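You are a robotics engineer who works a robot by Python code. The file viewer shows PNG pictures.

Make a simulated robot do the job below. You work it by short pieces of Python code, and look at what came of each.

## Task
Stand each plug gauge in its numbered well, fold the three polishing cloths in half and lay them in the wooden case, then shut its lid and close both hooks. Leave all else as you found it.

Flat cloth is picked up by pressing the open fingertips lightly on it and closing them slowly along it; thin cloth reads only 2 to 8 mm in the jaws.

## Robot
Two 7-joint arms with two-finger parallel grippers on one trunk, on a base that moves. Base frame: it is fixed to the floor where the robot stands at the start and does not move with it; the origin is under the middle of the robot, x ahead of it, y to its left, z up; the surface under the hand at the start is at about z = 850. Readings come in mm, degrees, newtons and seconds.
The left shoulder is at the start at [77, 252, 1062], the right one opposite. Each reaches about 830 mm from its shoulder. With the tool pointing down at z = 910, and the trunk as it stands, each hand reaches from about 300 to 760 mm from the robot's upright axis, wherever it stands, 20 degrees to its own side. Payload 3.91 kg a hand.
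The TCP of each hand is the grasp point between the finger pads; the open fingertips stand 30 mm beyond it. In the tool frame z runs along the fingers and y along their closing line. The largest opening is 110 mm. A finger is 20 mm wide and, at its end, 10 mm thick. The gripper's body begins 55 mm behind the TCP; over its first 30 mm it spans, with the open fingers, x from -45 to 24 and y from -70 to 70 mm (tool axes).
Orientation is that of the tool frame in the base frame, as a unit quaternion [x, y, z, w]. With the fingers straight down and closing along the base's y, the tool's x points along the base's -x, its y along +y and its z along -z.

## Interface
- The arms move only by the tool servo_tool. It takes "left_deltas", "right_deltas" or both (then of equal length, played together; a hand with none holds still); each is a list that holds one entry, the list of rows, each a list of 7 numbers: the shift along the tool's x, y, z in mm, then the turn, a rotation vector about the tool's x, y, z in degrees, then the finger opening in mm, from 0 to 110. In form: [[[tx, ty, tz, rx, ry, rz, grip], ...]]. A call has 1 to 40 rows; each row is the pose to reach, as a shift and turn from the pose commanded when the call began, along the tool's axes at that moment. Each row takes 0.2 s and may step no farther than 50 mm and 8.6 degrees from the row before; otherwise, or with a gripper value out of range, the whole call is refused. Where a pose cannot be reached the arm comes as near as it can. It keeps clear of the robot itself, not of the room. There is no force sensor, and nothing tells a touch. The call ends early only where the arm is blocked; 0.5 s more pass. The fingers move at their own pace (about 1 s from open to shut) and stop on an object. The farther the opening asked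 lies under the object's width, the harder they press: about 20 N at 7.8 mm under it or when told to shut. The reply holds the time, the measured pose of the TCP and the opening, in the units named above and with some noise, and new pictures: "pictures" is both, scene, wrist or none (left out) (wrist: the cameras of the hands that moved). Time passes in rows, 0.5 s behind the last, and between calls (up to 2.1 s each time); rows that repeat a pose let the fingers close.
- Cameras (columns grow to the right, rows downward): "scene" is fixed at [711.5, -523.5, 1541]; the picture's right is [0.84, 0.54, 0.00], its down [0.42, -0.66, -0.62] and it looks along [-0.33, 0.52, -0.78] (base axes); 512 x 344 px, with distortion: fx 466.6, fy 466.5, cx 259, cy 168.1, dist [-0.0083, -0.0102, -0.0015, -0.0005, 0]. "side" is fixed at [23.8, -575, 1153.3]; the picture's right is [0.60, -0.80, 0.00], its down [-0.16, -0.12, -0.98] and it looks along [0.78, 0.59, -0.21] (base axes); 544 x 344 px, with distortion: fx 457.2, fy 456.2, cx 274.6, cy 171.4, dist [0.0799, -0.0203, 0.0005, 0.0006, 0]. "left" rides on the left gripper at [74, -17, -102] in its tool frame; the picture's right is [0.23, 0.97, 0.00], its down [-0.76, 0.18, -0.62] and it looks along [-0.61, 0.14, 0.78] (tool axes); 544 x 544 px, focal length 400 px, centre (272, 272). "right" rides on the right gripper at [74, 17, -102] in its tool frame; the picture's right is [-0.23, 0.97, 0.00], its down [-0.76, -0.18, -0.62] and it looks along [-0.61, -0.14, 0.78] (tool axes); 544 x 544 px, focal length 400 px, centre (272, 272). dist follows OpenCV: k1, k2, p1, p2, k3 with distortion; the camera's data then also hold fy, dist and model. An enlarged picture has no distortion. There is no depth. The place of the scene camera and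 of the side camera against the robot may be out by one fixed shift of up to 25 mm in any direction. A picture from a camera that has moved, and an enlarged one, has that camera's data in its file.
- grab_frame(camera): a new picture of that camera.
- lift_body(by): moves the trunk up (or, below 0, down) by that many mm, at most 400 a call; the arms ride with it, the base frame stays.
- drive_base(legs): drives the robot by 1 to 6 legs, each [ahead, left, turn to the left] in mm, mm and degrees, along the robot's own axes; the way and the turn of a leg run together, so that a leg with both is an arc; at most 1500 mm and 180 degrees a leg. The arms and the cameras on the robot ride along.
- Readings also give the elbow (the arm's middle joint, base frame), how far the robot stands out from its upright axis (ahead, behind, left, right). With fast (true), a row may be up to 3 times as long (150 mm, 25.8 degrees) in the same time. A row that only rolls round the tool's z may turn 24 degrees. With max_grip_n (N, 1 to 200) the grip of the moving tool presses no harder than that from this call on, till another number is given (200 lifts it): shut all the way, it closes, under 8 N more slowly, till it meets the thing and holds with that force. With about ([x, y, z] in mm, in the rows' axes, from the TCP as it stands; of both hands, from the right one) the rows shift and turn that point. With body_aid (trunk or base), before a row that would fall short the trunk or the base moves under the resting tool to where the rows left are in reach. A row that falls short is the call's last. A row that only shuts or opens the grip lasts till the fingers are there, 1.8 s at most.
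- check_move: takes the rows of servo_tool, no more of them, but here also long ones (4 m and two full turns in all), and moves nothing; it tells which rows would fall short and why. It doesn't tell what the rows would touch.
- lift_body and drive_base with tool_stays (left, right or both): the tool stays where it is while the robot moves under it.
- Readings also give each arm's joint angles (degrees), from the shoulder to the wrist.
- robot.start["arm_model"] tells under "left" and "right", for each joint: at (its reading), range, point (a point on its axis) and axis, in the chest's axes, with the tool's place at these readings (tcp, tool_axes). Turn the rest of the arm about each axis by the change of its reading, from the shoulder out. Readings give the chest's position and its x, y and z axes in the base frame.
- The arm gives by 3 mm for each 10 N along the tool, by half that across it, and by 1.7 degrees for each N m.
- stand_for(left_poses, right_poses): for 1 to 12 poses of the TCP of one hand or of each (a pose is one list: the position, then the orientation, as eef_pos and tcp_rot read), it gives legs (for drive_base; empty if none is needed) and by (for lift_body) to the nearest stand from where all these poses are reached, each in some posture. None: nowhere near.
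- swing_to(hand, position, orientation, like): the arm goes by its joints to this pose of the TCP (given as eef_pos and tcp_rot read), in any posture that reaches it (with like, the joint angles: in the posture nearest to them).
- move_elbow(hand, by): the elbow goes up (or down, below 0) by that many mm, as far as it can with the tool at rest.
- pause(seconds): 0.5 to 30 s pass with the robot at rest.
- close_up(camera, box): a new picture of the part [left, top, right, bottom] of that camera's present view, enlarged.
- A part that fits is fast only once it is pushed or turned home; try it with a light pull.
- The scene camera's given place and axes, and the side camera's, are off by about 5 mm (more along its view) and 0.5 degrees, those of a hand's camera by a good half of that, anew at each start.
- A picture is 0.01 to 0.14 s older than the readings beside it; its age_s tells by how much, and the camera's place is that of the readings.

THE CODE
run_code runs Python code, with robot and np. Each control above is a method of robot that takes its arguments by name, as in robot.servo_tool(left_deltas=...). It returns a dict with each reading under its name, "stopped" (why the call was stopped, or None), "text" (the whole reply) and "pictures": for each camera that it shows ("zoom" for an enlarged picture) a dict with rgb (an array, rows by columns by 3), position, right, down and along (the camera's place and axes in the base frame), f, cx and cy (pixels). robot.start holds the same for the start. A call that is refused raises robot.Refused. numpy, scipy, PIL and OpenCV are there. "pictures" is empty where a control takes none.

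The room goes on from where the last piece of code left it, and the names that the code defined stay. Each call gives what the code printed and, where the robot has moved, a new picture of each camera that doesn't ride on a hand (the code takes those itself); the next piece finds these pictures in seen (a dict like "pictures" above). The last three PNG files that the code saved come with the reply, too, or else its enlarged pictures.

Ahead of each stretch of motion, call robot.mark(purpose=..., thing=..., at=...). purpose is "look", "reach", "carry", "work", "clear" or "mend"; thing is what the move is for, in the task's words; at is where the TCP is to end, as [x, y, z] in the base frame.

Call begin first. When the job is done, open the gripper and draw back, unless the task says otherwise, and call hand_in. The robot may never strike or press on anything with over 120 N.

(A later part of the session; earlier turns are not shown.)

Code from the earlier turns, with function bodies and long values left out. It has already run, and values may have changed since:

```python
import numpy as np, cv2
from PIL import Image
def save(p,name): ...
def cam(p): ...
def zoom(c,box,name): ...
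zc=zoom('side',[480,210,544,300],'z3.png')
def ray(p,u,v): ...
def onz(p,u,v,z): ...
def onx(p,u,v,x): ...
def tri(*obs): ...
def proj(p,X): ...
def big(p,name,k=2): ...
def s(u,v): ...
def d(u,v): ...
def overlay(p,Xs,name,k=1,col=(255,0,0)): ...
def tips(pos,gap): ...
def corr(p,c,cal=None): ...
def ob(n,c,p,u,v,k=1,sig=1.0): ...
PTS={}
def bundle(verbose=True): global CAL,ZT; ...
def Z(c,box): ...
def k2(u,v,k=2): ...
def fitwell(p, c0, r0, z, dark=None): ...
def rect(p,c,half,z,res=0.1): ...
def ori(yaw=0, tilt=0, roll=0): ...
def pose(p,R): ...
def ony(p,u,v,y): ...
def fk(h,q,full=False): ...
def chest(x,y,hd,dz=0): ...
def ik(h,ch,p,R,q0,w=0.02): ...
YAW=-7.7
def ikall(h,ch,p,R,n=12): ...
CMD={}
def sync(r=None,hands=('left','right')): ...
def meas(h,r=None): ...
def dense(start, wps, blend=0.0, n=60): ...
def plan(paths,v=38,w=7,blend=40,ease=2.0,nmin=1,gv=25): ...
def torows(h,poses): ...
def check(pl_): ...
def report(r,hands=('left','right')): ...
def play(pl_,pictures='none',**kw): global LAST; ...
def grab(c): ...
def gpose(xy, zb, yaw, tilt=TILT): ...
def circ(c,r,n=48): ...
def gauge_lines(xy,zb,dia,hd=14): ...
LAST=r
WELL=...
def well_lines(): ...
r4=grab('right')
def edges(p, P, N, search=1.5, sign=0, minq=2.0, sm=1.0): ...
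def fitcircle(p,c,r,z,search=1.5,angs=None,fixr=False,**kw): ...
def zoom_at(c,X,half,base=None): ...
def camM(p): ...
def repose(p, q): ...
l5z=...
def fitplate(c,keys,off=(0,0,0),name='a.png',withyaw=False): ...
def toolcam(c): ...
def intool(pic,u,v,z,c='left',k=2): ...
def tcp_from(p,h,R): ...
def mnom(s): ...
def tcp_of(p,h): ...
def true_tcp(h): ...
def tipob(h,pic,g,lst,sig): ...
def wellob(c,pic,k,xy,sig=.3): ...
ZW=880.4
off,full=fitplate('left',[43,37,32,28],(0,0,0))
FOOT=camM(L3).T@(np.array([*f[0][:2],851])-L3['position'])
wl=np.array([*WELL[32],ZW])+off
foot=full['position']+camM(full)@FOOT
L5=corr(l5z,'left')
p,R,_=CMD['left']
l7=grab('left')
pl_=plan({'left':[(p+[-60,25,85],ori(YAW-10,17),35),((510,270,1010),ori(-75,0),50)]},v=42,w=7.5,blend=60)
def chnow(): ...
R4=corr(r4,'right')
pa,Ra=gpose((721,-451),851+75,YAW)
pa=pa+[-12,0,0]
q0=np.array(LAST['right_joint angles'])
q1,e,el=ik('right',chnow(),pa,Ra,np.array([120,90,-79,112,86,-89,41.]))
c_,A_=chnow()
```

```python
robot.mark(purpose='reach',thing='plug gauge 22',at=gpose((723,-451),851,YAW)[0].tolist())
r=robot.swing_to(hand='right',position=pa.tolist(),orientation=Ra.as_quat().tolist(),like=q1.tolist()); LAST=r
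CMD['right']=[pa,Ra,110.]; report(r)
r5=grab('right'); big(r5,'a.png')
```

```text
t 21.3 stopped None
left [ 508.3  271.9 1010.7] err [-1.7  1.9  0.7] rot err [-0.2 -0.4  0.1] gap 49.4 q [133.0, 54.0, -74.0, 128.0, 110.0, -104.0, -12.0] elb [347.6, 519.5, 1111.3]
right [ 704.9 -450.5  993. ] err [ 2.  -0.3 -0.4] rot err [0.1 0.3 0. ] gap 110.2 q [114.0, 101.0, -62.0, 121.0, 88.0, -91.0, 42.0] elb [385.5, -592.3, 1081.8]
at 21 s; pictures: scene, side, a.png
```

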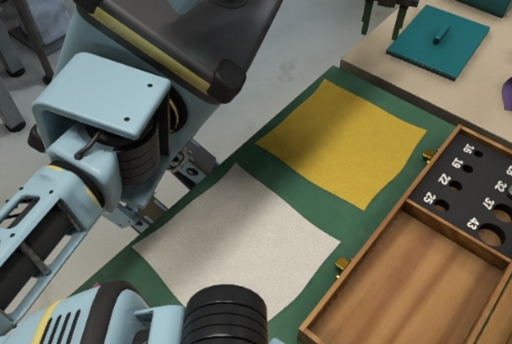

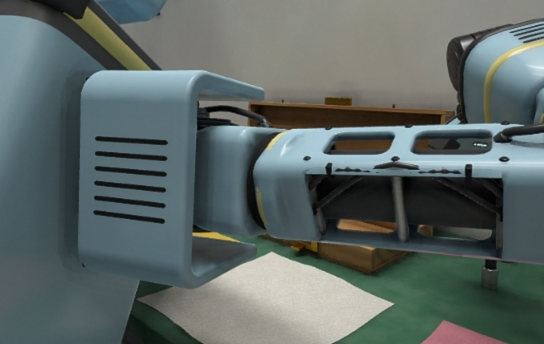

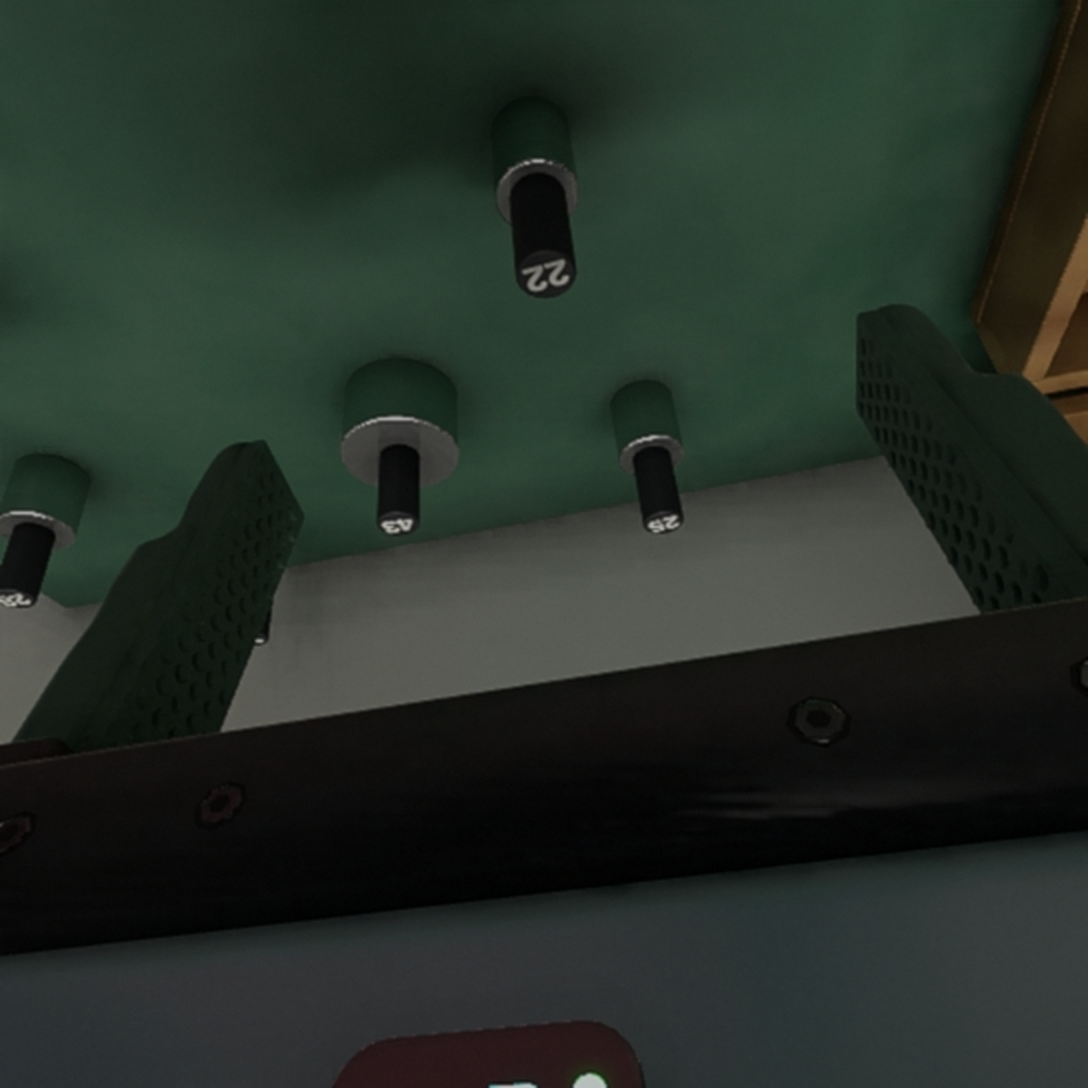

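```python
ob('g22','right',r5,546,273,2,.6); ob('g22','right',r4,68,139,2,.6); ob('g22','side',zc,312,147,1,2)
ob('g25','right',r5,662,521,2,.6); ob('g25','right',r4,169,451,2,.6); ob('g25','side',zc,377,64,1,2)
bundle()
R5=corr(r5,'right')
for n,a in [('43',(398,523)),('28',(14,598)),('?',(254,638))]: print(n,onz(R5,*k2(*a),910.3))
p,R=gpose(PTS['g22'][:2],851+40,YAW)
r=play(plan({'right':[(p,R,40)]},v=20,gv=25))
r6=grab('right'); overlay(corr(r6,'right'),gauge_lines(PTS['g22'][:2],851,21.6),'a.png',2)
```

```text
cloth z 852.3787197253293 shift [ 9.5 -7.9  4.5]
scene [12.79, -6.73, 7.52, 0.03, 0.37, 0.05]
side [7.05, -9.52, 1.95, 0.11, -0.17, 0.39]
left [-0.96, 0.64, -1.53, -0.15, -0.24, 0.05]
right [-1.78, -0.53, -1.76, -0.02, -0.14, -0.01]
cFL [721.5 211.1 893.5]
cFR [ 650.8 -302.7  892.2]
g22 [ 724.4 -451.6  908.1]
g25 [ 845.2 -451.1  906.7]
g32 [529.8 -81.5 910.3]
tPfl [ 585.6 -430.6  852. ]
tWfl [ 634.5 -121.5  852.5]
tWfr [ 587.7 -365.9  852.2]
tWnl [388.2 -73.1 852.5]
tYfl [669.9 205.6 852.5]
tYfr [641.  -42.8 852.5]
tYnl [422.3 236.3 852.4]
tYnr [392.3  -8.6 852.3]
w16 [775.  170.6 880.5]
w19 [768.6 124.2 880.3]
w22 [762.   74.8 880. ]
w25 [754.7  20.4 879.5]
w28 [864.3 158.2 880.3]
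w32 [858.  111.9 880.4]
w37 [851.4  62.7 879.9]
w43 [844.2   8.4 879.4]
[('tip', 'side', [-2.2, -0.6]), ('tip', 'scene', [2.3, -1.6]), ('tPfl', 'side', [-1.0, -1.7]), ('g32', 'left', [0.1, 1.6]), ('tip', 'left', [1.7, -0.3]), ('g32', 'left', [-0.1, -1.8]), ('g25', 'side', [0.2, 1.6])]
43 [ 798.7 -532.7  910.3]
28 [ 779.1 -679.4  910.3]
? [ 847.  -627.1  910.3]
t 22.7 stopped None
right [ 717.7 -450.1  958.2] err [-0.6  0.7 -0.2] rot err [-0.   0.3  0. ] gap 40.6 q [110.0, 100.0, -66.0, 120.0, 85.0, -85.0, 43.0] elb [392.2, -593.9, 1081.9]
at 23 s; pictures: scene, side, a.png
```

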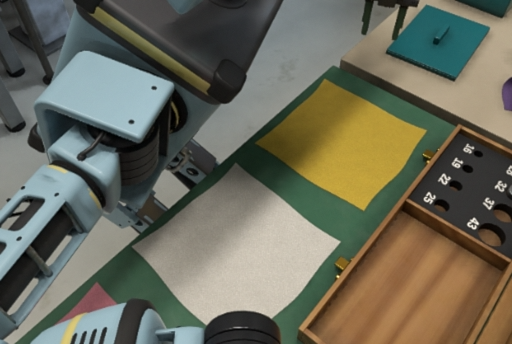

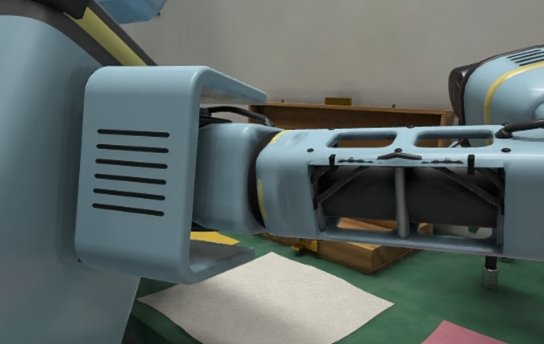

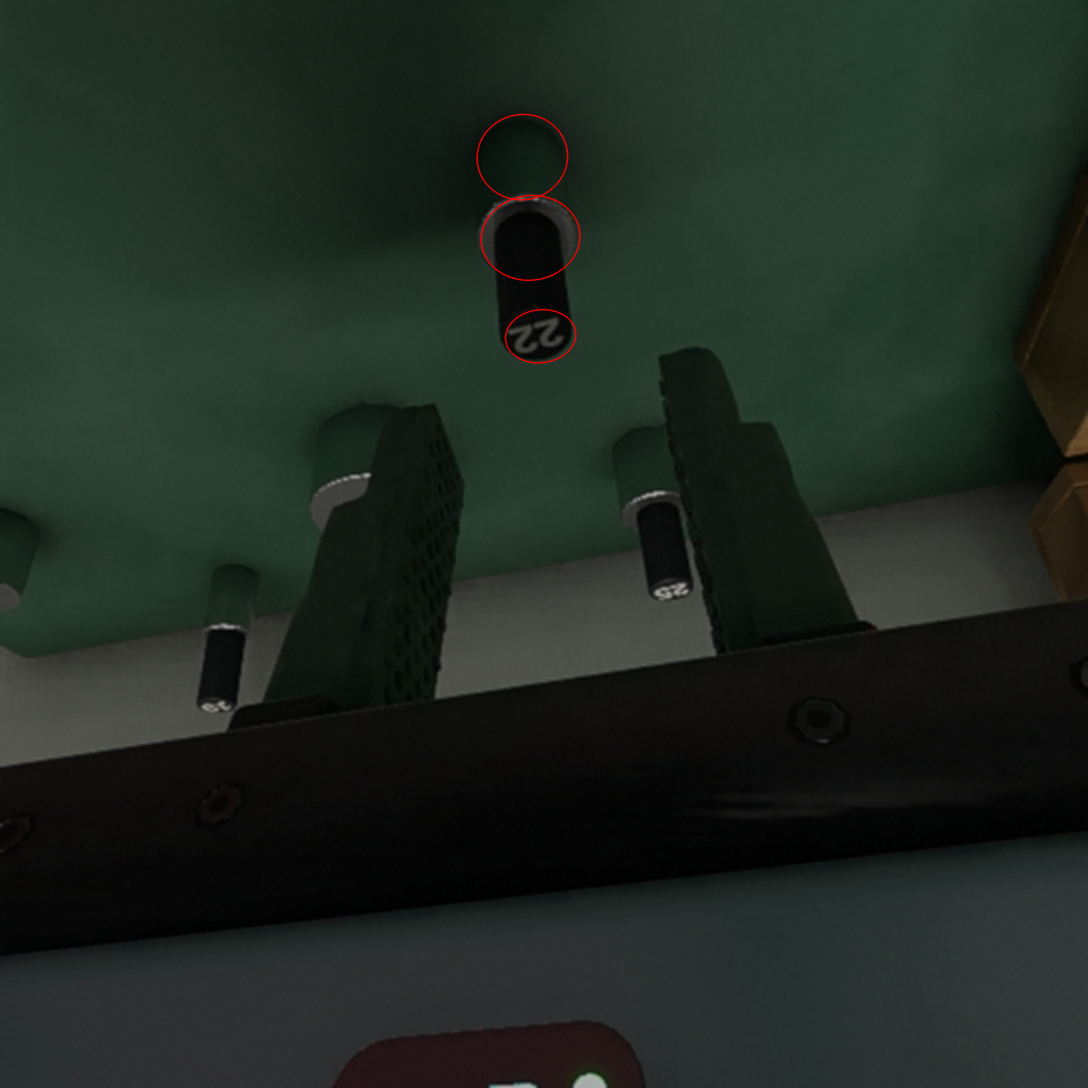

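```python
def gain(p,name,k=2,g=1.8):
    im=np.clip(255*(p['rgb']/255.)**(1/g),0,255).astype(np.uint8); Image.fromarray(im).resize((im.shape[1]*k,im.shape[0]*k),Image.LANCZOS).save(name)
def bright(p,g=1.6):
    q=dict(p); q['rgb']=np.clip(255*(p['rgb']/255.)**(1/g),0,255).astype(np.uint8); return q
R6=corr(r6,'right')
print('22',onz(R6,*k2(536,335),910.3),'25',onz(R6,*k2(670,590),910.3),onz(R5,*k2(662,521),910.3),'19',onz(R6,*k2(216,704),910.3), onz(R5,*k2(546,273),910.3))
zz=Z('right',[78,322,138,382]); gain(zz,'b.png',1)
G={22:np.array([723.3,-451.6])}
def grasp(k,h='right'):
    global GZ
    p,R=gpose(G[k],851,YAW)
    pl_=plan({h:[(p,R,26)]},v=16,gv=10); pl_[h]+=[[p,R,0],[p,R,0]]
    r=play(pl_)
    P,Rt=true_tcp(h); GZ=(P[2]+r[h+'_eef_pos'][2]+2*p[2])/4-851
    print('tcp by cam',P,'GZ',GZ)
grasp(22)
r7z=Z('right',[154,70,354,270]); overlay(bright(corr(r7z,'right')),gauge_lines(G[22],851,21.6),'a.png',2)
```

```text
22 [ 724.2 -452.4  910.3] 25 [ 842.6 -451.5  910.3] [ 839.1 -450.5  910.3] 19 [ 848.6 -630.3  910.3] [ 722.4 -451.1  910.3]
t 24.7 stopped None
right [ 716.9 -452.1  917.9] err [-0.3 -1.3 -0.5] rot err [0.1 0.3 0. ] gap 14.3 q [106.0, 102.0, -70.0, 122.0, 81.0, -78.0, 44.0] elb [386.0, -595.3, 1084.1]
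tcp by cam [ 716.  -451.4  918.3] GZ 67.25280450203877
at 25 s; pictures: scene, side, b.png, a.png
```

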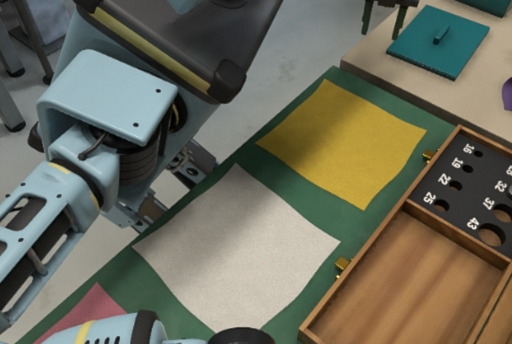

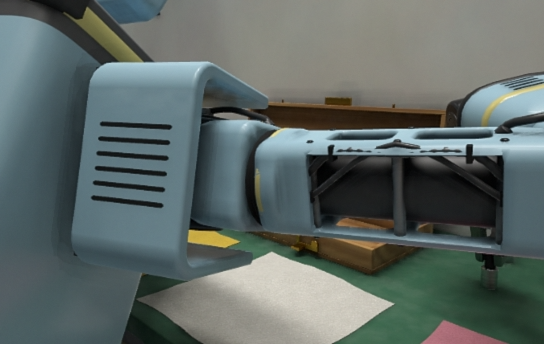

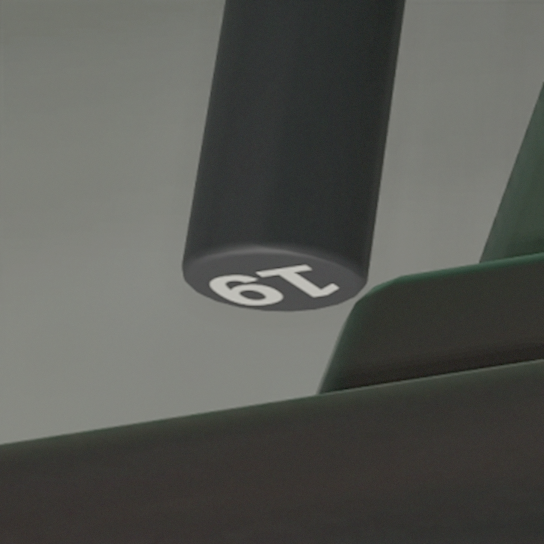

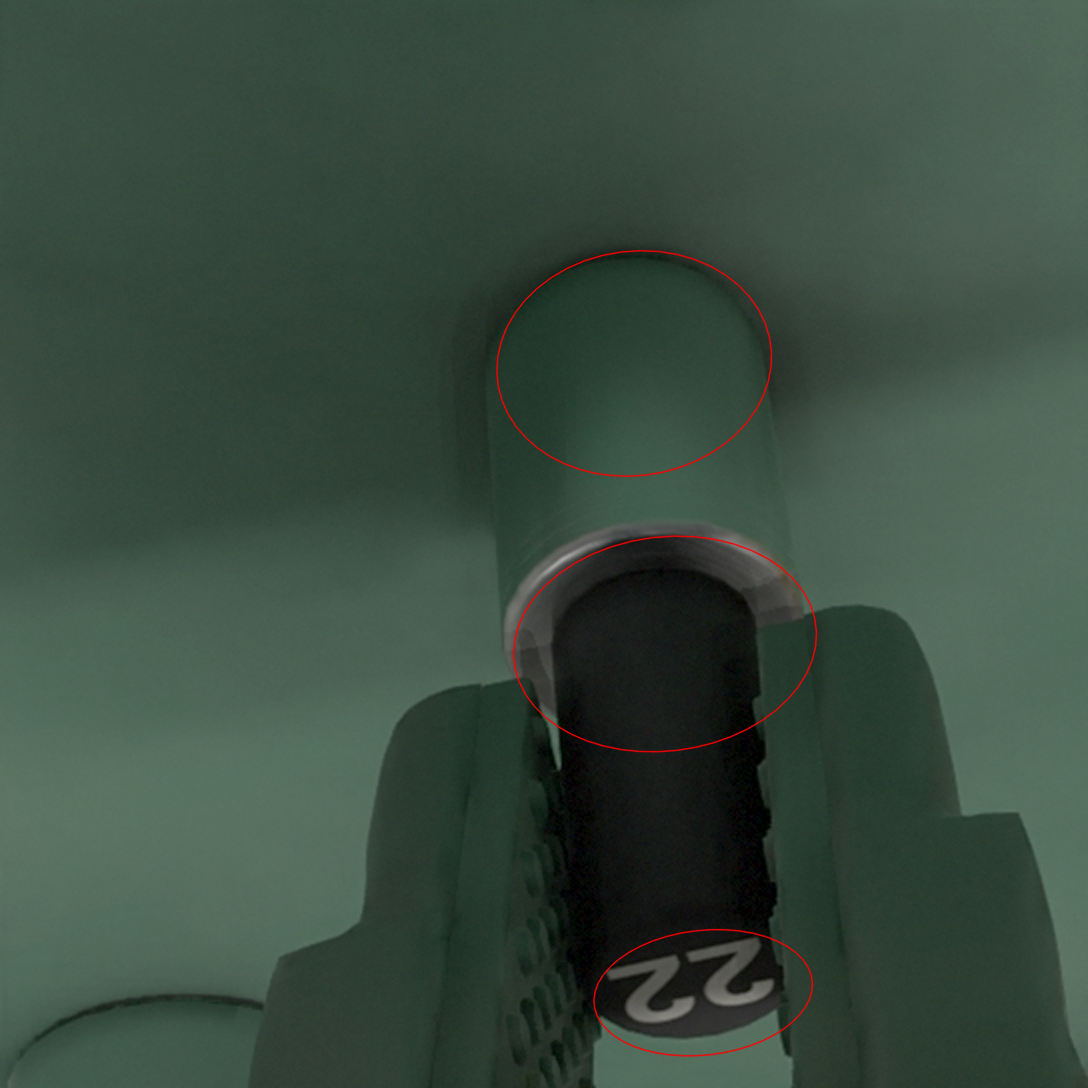

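```python
def carry(k,h='right',yaw=YAW,off=(0,0),lift=85):
    p0,R0,_=CMD[h]; p,R=gpose(WELL[k]+off,ZW+12,yaw)
    robot.mark(purpose='carry',thing='plug gauge %d'%k,at=gpose(WELL[k],861,yaw)[0].tolist())
    top=p0[2]+lift
    wps=[(np.array([p0[0],p0[1],top]),R0,0)]
    if p0[0]>790: wps.append((np.array([785,-330,top]),R0,0))
    wps+=[(np.array([p[0]-(12 if p[0]>800 else 0),p[1],top]),R,0),(p,R,0)]
    pl_=plan({h:wps},v=42,blend=35); c=check(pl_)
    assert 'every row' in c['text']
    return play(pl_)
def measure(k,keys,h='right'):
    global FOOT,wl,foot
    off,full=fitplate(h,keys,(0,0,0))
    zz=Z(h,[154,30,354,230] if h=='right' else [190,30,390,230]); ZZ=corr(zz,h)
    P,Rt=tcp_of(zz,h); zb=P[2]-GZ; c0=(P-gpose((0,0),0,YAW)[0])[:2]
    yawd=np.degrees(np.arctan2(*Rt.apply([0,1,0])[[1,0]]))-90
    f=fitcircle(bright(ZZ),c0,k/2-.35,zb+1.5,angs=np.arange(100,262,3)+yawd,search=2.5,fixr=True,minq=1.0)
    f=fitcircle(bright(ZZ),f[0][:2],k/2-.35,zb+1.5,angs=np.arange(100,262,3)+yawd,search=.7,fixr=True,minq=.7)
    foot=np.array([*f[0][:2],zb]); FOOT=camM(ZZ).T@(foot-ZZ['position']); wl=np.array([*WELL[k],ZW])+off
    print('n',f[1],'foot in tool',Rt.inv().apply(foot-P),'foot',foot,'well',wl,'d',(wl-foot).round(2).tolist())
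    overlay(bright(ZZ),[circ(wl,k/2+.6),circ(foot+[0,0,1.5],k/2-.35),circ(foot+[0,0,29.3],k/2-.35)],'a.png',2)
    overlay(bright(full),[circ(np.array([*WELL[j],ZW])+off,j/2+.6) for j in WELL],'b.png',1)
    return wl-foot
r=carry(22); dd=measure(22,[25,22,19,16,43,37,28])
```

```text
CHECK every row is in reach
t 28.8 stopped None
right [754.4  74.8 960. ] err [-1.4 -0.8  0.2] rot err [ 0.1  0.1 -0.2] gap 14.2 q [129.0, 12.0, -86.0, 88.0, 76.0, -98.0, 96.0] elb [662.1, -222.8, 1104.8]
25 [-1.71, 1.25, 0.0] 89
22 [-1.68, 1.05, 0.14] 61
19 [-1.69, 0.91, 0.11] 90
16 [-1.82, 0.84, 0.12] 85
43 [-2.96, 1.42, -0.23] 45
28 [-2.48, 1.48, -0.02] 88
plate offset [-1.55, 1.07, -0.32] med res 0.14
n 49 foot in tool [16.7  0.1 65.5] foot [760.5  75.8 892.8] well [760.3  75.8 880.1] d [-0.18, 0.02, -12.71]
at 29 s; pictures: scene, side, a.png, b.png
```

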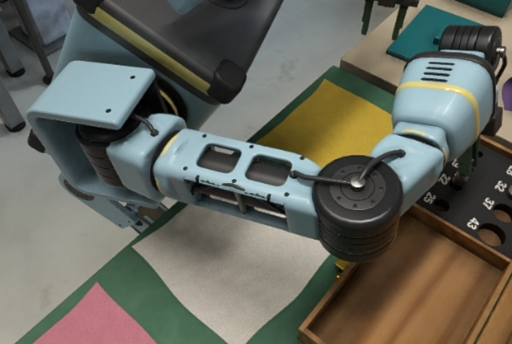

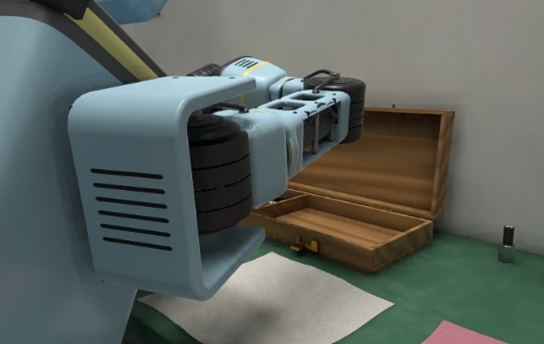

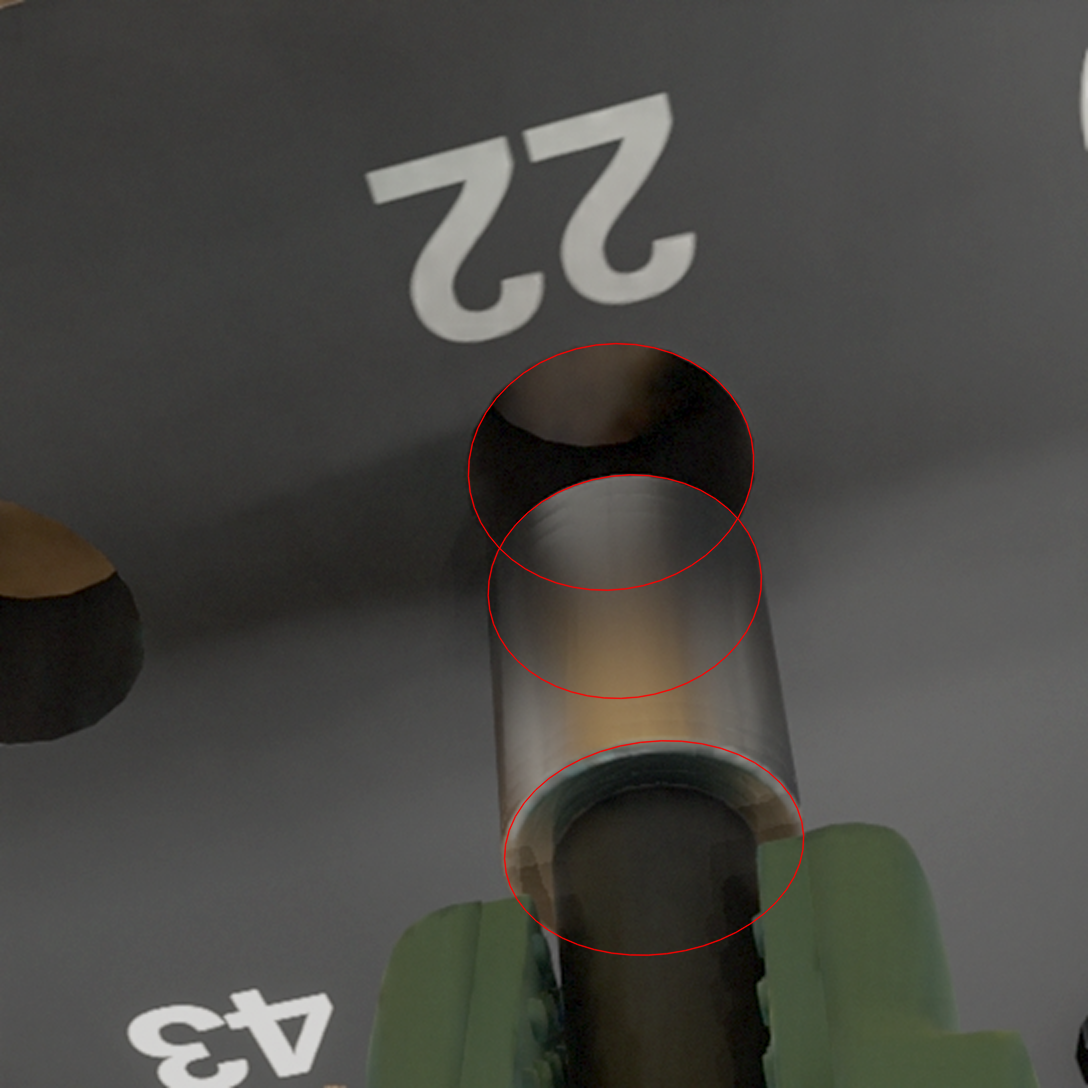

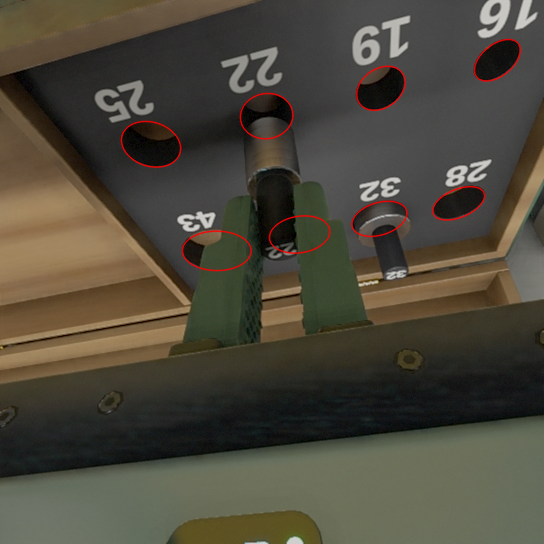

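```python
def insert(k,dd,h='right'):
    box=[154,110,354,310] if h=='right' else [190,110,390,310]
    a=Z(h,box); z0=true_tcp(h)[0][2]
    p,R,_=CMD[h]; p=p+[dd[0],dd[1],0]; H=-dd[2]
    r=play({h:[[p+[0,0,-z],R,0] for z in (H*.3,H*.7,H,H+3,H+6)]})
    b=Z(h,box); z1=true_tcp(h)[0][2]
    # shift of the handle's top in the picture
    ga,gb=[cv2.cvtColor(x['rgb'],cv2.COLOR_RGB2GRAY).astype(np.float32) for x in (a,b)]
    t=ga[350:410,300:385] if h=='right' else ga[350:410,180:265]
    m=cv2.matchTemplate(gb,t,cv2.TM_CCOEFF_NORMED); _,sc,_,loc=cv2.minMaxLoc(m)
    sh=np.array(loc)-([300,350] if h=='right' else [180,350]); lag=(H+6)-(z0-z1)
    print('lag',round(lag,1),'shift px',sh,'score',round(sc,2))
    if abs(lag)>2.2 or np.abs(sh).max()>5:
        gain(b,'a.png'); print('NOT IN?'); return False
    r=play({h:[[p+[0,0,-(H+z)],R,0] for z in (11,16,19)]})
    return True
ok=insert(22,dd)
gain(Z('right',[154,70,354,270]),'a.png'); big(Z('scene',[420,150,512,230]),'b.png')
```

```text
t 30.1 stopped None
right [755.   75.2 941.1] err [-0.6 -0.4 -0. ] rot err [ 0.1  0.3 -0.1] gap 14.2 q [128.0, 13.0, -88.0, 88.0, 76.0, -96.0, 97.0] elb [665.3, -220.7, 1099.4]
lag -1.7 shift px [0 0] score 0.99
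t 31.0 stopped None
right [755.2  72.9 927.7] err [-0.4 -2.7 -0.4] rot err [ 0.1  0.1 -0.2] gap 14.2 q [127.0, 13.0, -88.0, 89.0, 75.0, -95.0, 97.0] elb [667.4, -226.5, 1091.5]
at 31 s; pictures: scene, side, a.png, b.png
```

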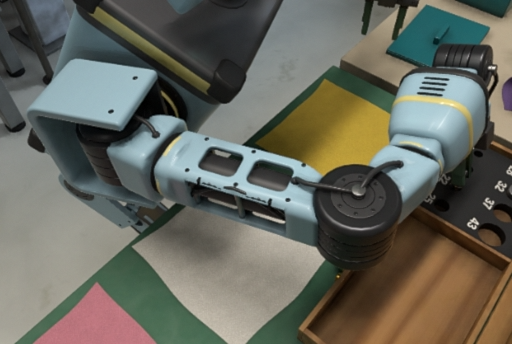

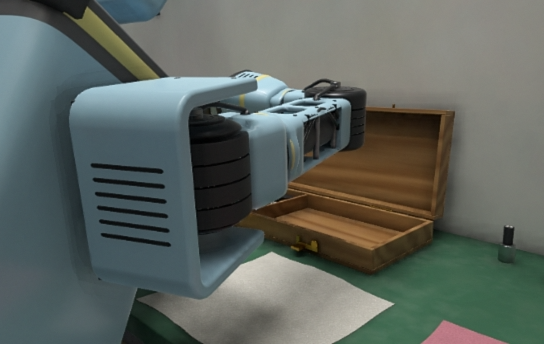

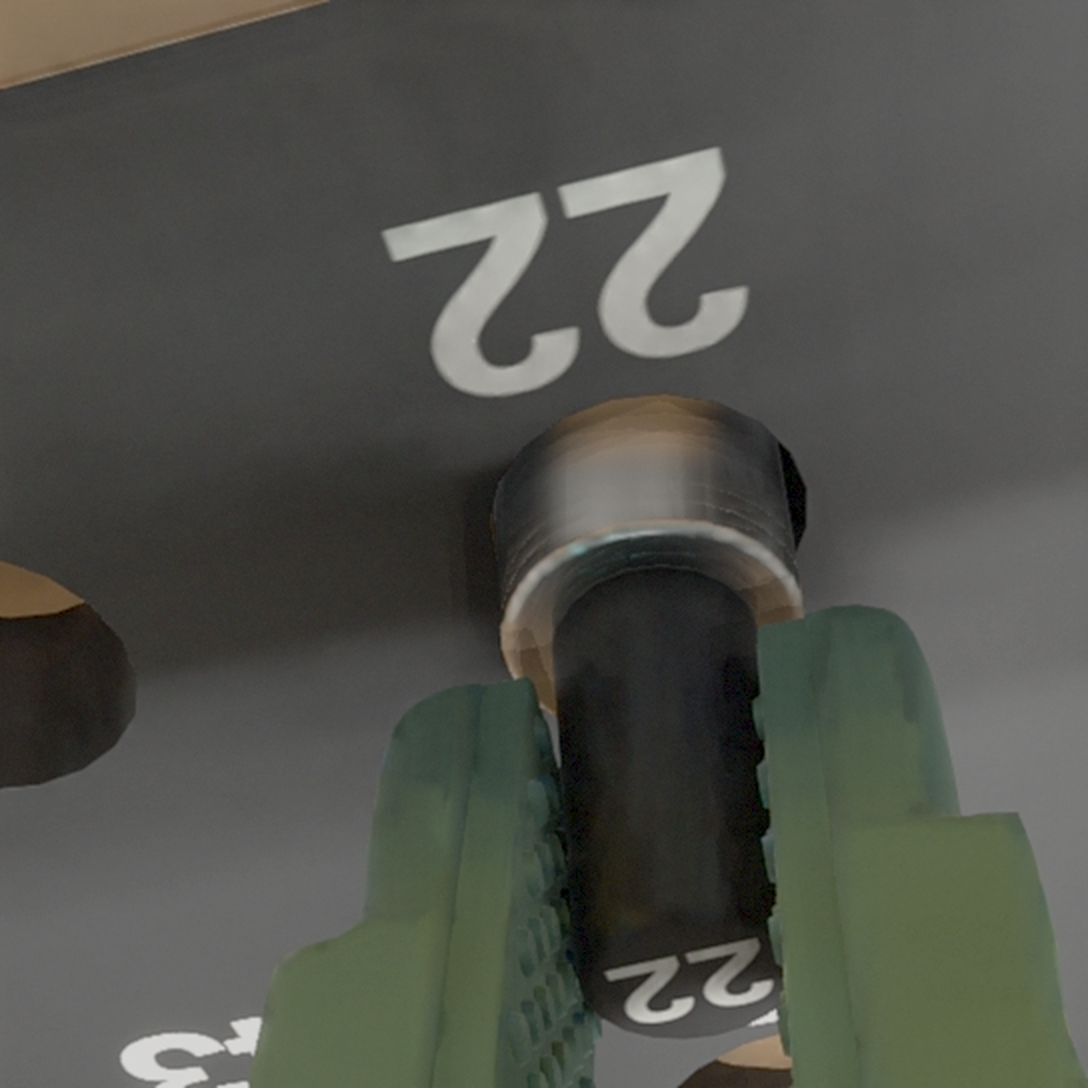

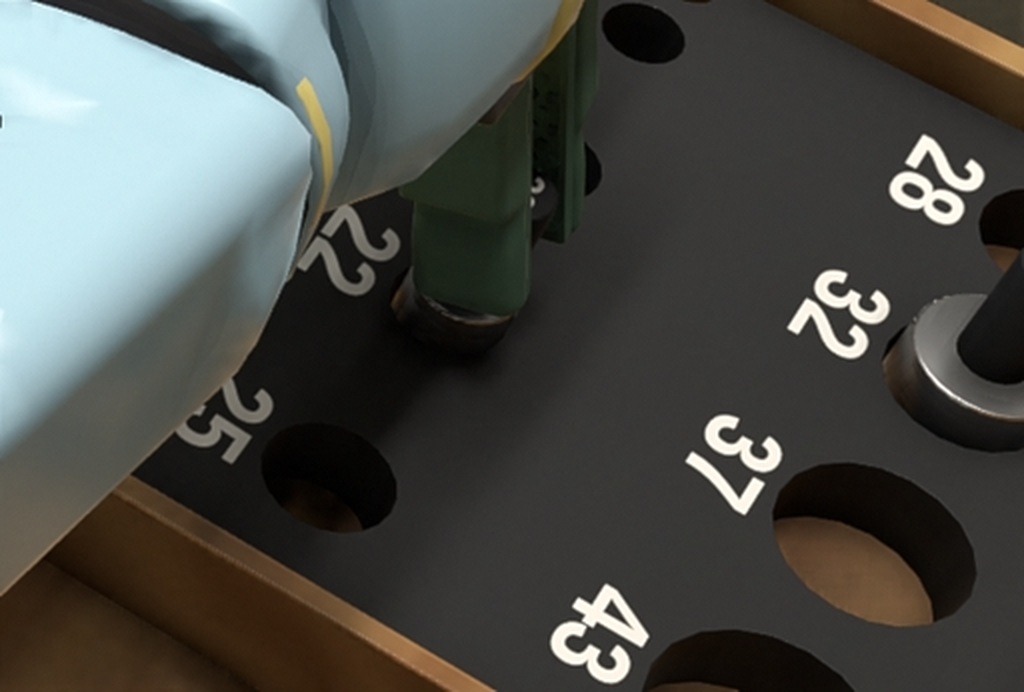

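```python
def release_and_go(k,xy,name,h='right',above=42,yaw=YAW):
    p,R,_=CMD[h]
    robot.mark(purpose='clear',thing='plug gauge %d'%k,at=(p+[0,0,45]).tolist())
    play({h:[[p,R,27],[p,R,27],[p+[-1,0,12],R,27],[p+[-4,0,36],R,27]]})
    p2,R2=gpose(xy,851+above,yaw)
    robot.mark(purpose='reach',thing=name,at=gpose(xy,851,yaw)[0].tolist())
    wps=[(np.array([min(p[0]-8,790),p[1]-30,995]),R,30)]
    if p2[0]>790: wps.append((np.array([785,-350,995]),R2,36))
    wps+=[(np.array([p2[0]-5,p2[1]+10,992]),R2,40),(p2,R2,40)]
    pl_=plan({h:wps},v=44,blend=45); c=check(pl_)
    assert 'every row' in c['text']
    return play(pl_)
r=release_and_go(22,(697,-646),'plug gauge at the near right',above=48)
r8=grab('right'); gain(r8,'a.png')
```

```text
t 32.5 stopped None
right [752.   76.6 963.6] err [ 0.4  1.  -0.5] rot err [-0.1  0.  -0.1] gap 26.9 q [129.0, 12.0, -86.0, 88.0, 77.0, -99.0, 96.0] elb [664.1, -218.1, 1107.4]
CHECK every row is in reach
t 36.6 stopped None
right [ 692.7 -644.5  968. ] err [1.8 0.7 1.6] rot err [0.  0.  0.3] gap 39.0 q [132.0, 110.0, -81.0, 94.0, 86.0, -88.0, 6.0] elb [337.6, -598.2, 1052.3]
at 37 s; pictures: scene, side, a.png
```

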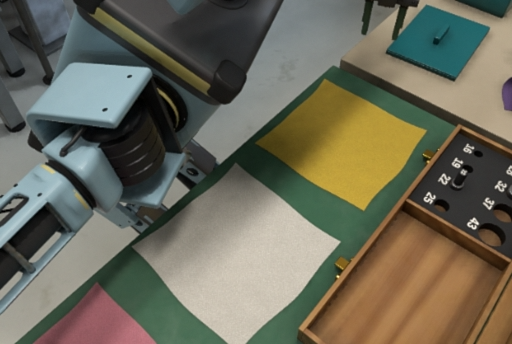

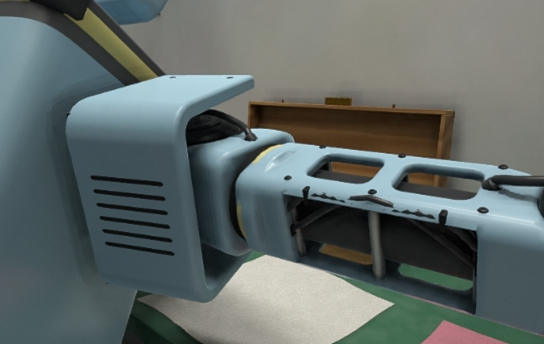

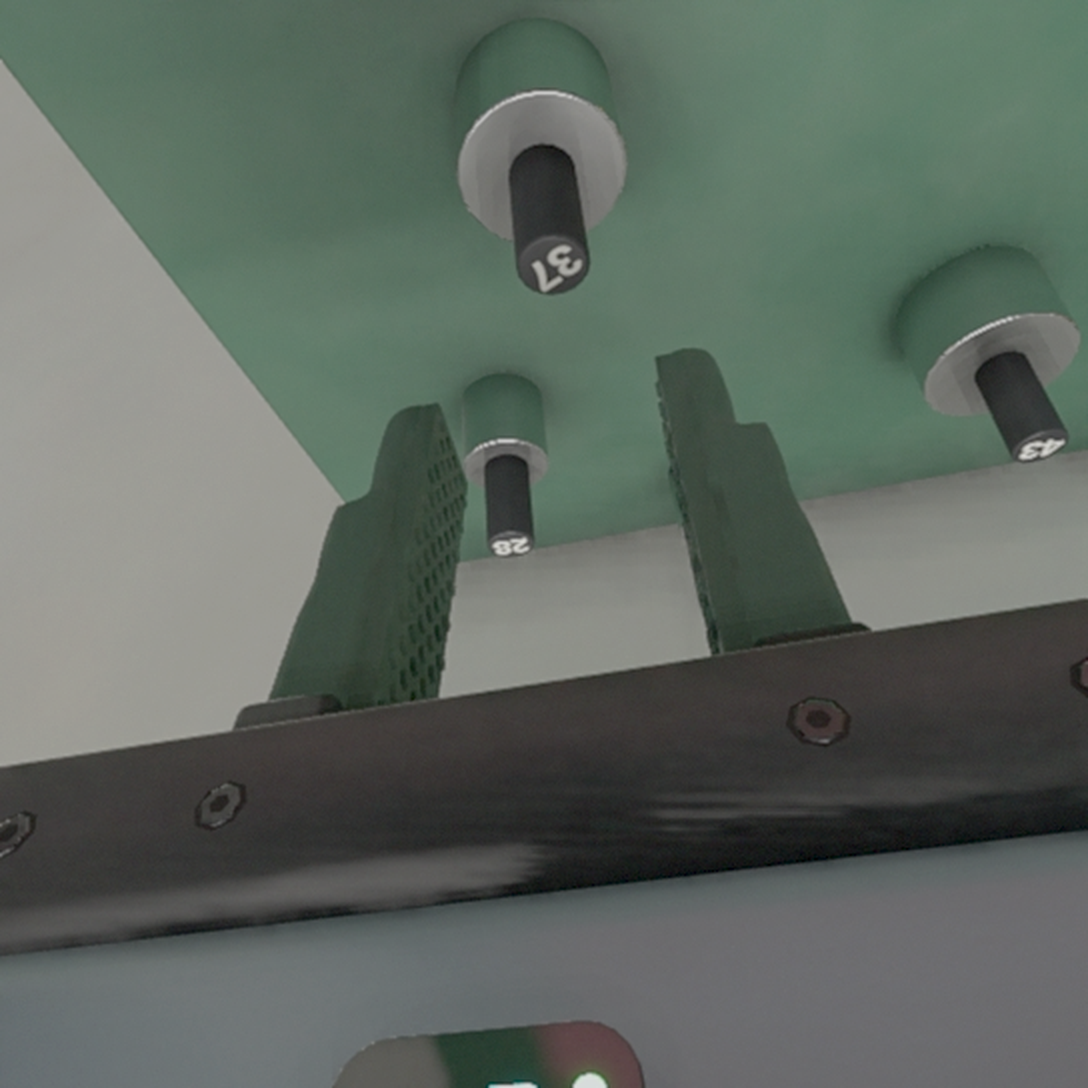

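```python
R8=corr(r8,'right')
print('37',onz(R8,*k2(553,264),910.3),'28',onz(R8,*k2(512,545),910.3),'43',onz(R8,*k2(1041,446),910.3))
print(tri((R8,*k2(512,545)),(R5,*k2(14,598))),tri((R8,*k2(1041,446)),(R5,*k2(398,523))))
f=fitcircle(bright(R8),onz(R8,*k2(553,264),910.3)[:2],18.1,880.3); print(f[:2])
Pc,_=tcp_of(r8,'right'); print(Pc,CMD['right'][0])
G[37]=(onz(R8,*k2(553,264),910.3)[:2]+f[0][:2])/2-0.5*(Pc-CMD['right'][0])[:2]; print(G[37])
grasp(37)
r=carry(37); dd=measure(37,[43,37,28])
```

```text
37 [ 689.7 -638.8  910.3] 28 [ 781.6 -684.5  910.3] 43 [ 800.7 -535.6  910.3]
(array([ 783.5, -685.2,  907.8]), [1.0, 1.0]) (array([ 802.5, -534.7,  908.3]), [0.8, 0.8])
(array([ 690.5, -639. ,   18. ]), 45)
[ 692.6 -644.1  966.6] [ 690.9 -645.2  966.4]
[ 689.3 -639.4]
t 38.9 stopped None
right [ 682.4 -640.   920.5] err [-0.8 -1.4  2.1] rot err [-0.2  0.   0.1] gap 14.5 q [131.0, 114.0, -89.0, 98.0, 85.0, -80.0, 7.0] elb [312.3, -600.9, 1047.3]
tcp by cam [ 683.  -638.1  919.8] GZ 68.28180437263063
CHECK every row is in reach
t 43.7 stopped None
right [845.2  64.7 960.4] err [0.1 1.1 0.6] rot err [-0.1  0.   0.1] gap 14.5 q [128.0, 10.0, -85.0, 68.0, 73.0, -94.0, 78.0] elb [662.5, -208.9, 1096.6]
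43 [-0.77, 1.13, -0.16] 85
37 [-0.31, 0.93, 0.19] 60
28 [-0.62, 1.27, 0.03] 90
plate offset [-0.77, 1.14, 0.21] med res 0.08
n 53 foot in tool [17.2  0.4 66.4] foot [852.7  65.2 891.4] well [850.4  64.  880.6] d [-2.29, -1.21, -10.78]
at 44 s; pictures: scene, side, a.png, b.png
```

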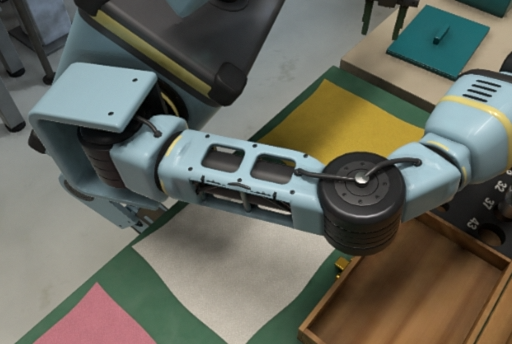

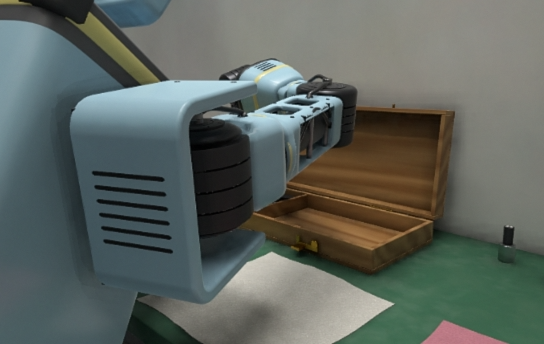

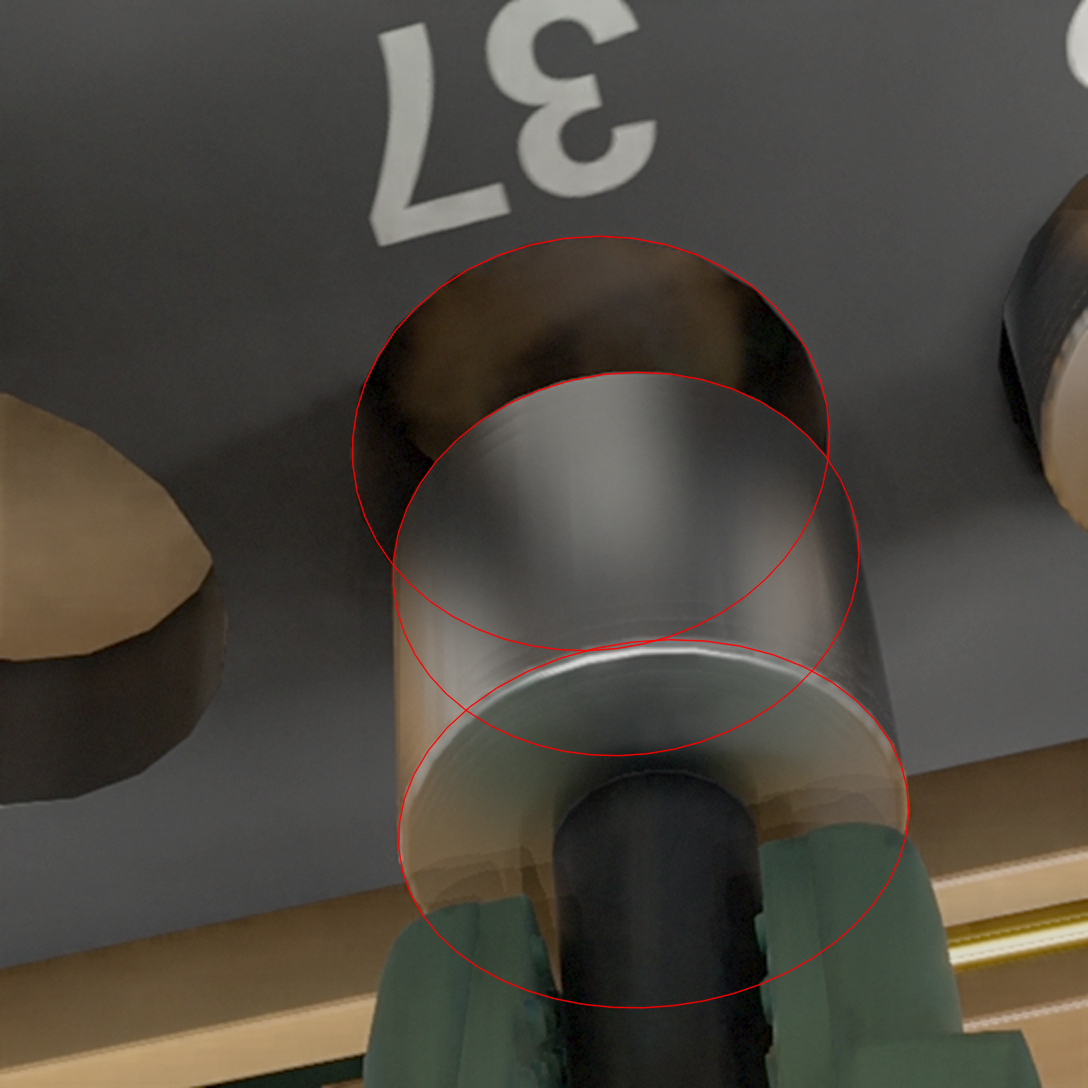

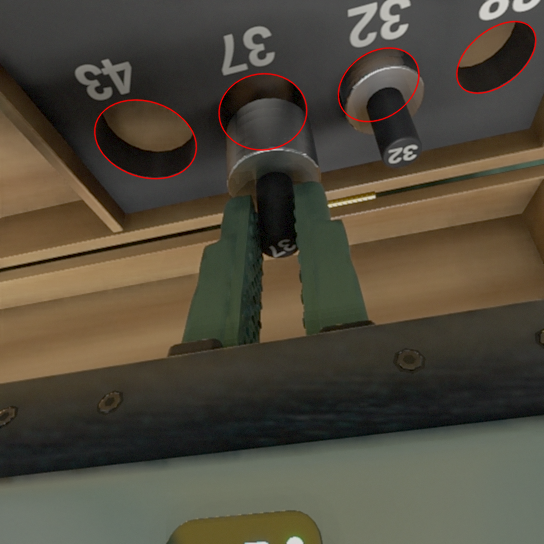

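```python
ok=insert(37,dd+[0.3,0,0])
gain(Z('right',[154,70,354,270]),'a.png',1)
```

```text
t 44.9 stopped None
right [845.5  62.6 943.3] err [2.4 0.2 0.3] rot err [-0.1  0.2  0.1] gap 14.5 q [127.0, 11.0, -86.0, 70.0, 72.0, -93.0, 80.0] elb [664.9, -214.3, 1088.9]
lag 0.6 shift px [0 0] score 0.91
t 45.8 stopped None
right [843.3  63.1 929.8] err [ 0.2  0.7 -0.2] rot err [-0.1  0.2  0.1] gap 14.5 q [126.0, 11.0, -87.0, 70.0, 72.0, -91.0, 80.0] elb [665.8, -213.7, 1083.9]
at 46 s; pictures: scene, side, a.png
```

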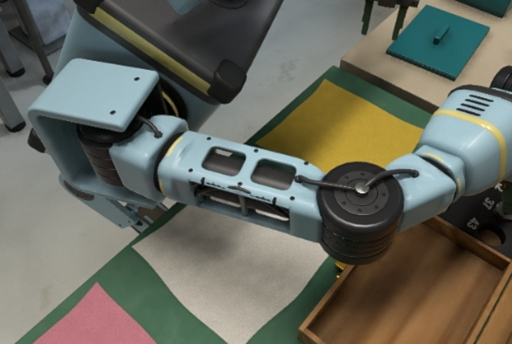

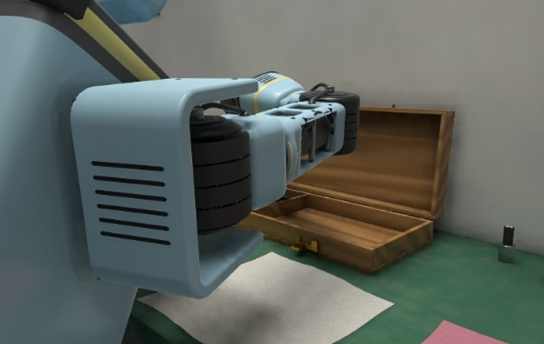

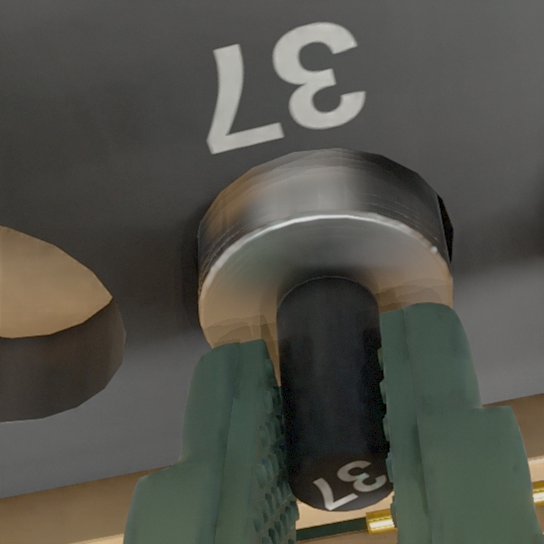

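```python
for z in (861,936):
    print(ik('right',chnow(),*gpose(WELL[28],z,YAW),np.array(LAST['right_joint angles'])))
r=release_and_go(37,(781,-684),'plug gauge 28')
r9=grab('right'); gain(r9,'a.png')
```

```text
(array([126.4, -13.4, -89.1,  31.4,  73.7, -85.8,  67.6]), np.float64(0.07045549198727324), array([ 613.1,  -82.2, 1087. ]))
(array([133.8, -19.4, -87.3,  17.9,  77.2, -89.9,  59. ]), np.float64(0.45464986308086297), array([ 586.9,  -55.5, 1125.8]))
t 47.3 stopped None
right [839.9  63.1 965.8] err [ 0.8  0.7 -0.2] rot err [-0.1  0.2  0.1] gap 26.5 q [128.0, 11.0, -85.0, 70.0, 74.0, -95.0, 80.0] elb [666.4, -211.8, 1100.5]
CHECK every row is in reach
t 51.9 stopped None
right [ 775.5 -682.9  958.6] err [ 0.6  0.3 -1.8] rot err [-0.2  0.  -0. ] gap 40.0 q [119.0, 95.0, -73.0, 69.0, 86.0, -84.0, -3.0] elb [421.7, -585.7, 1070.7]
at 52 s; pictures: scene, side, a.png
```

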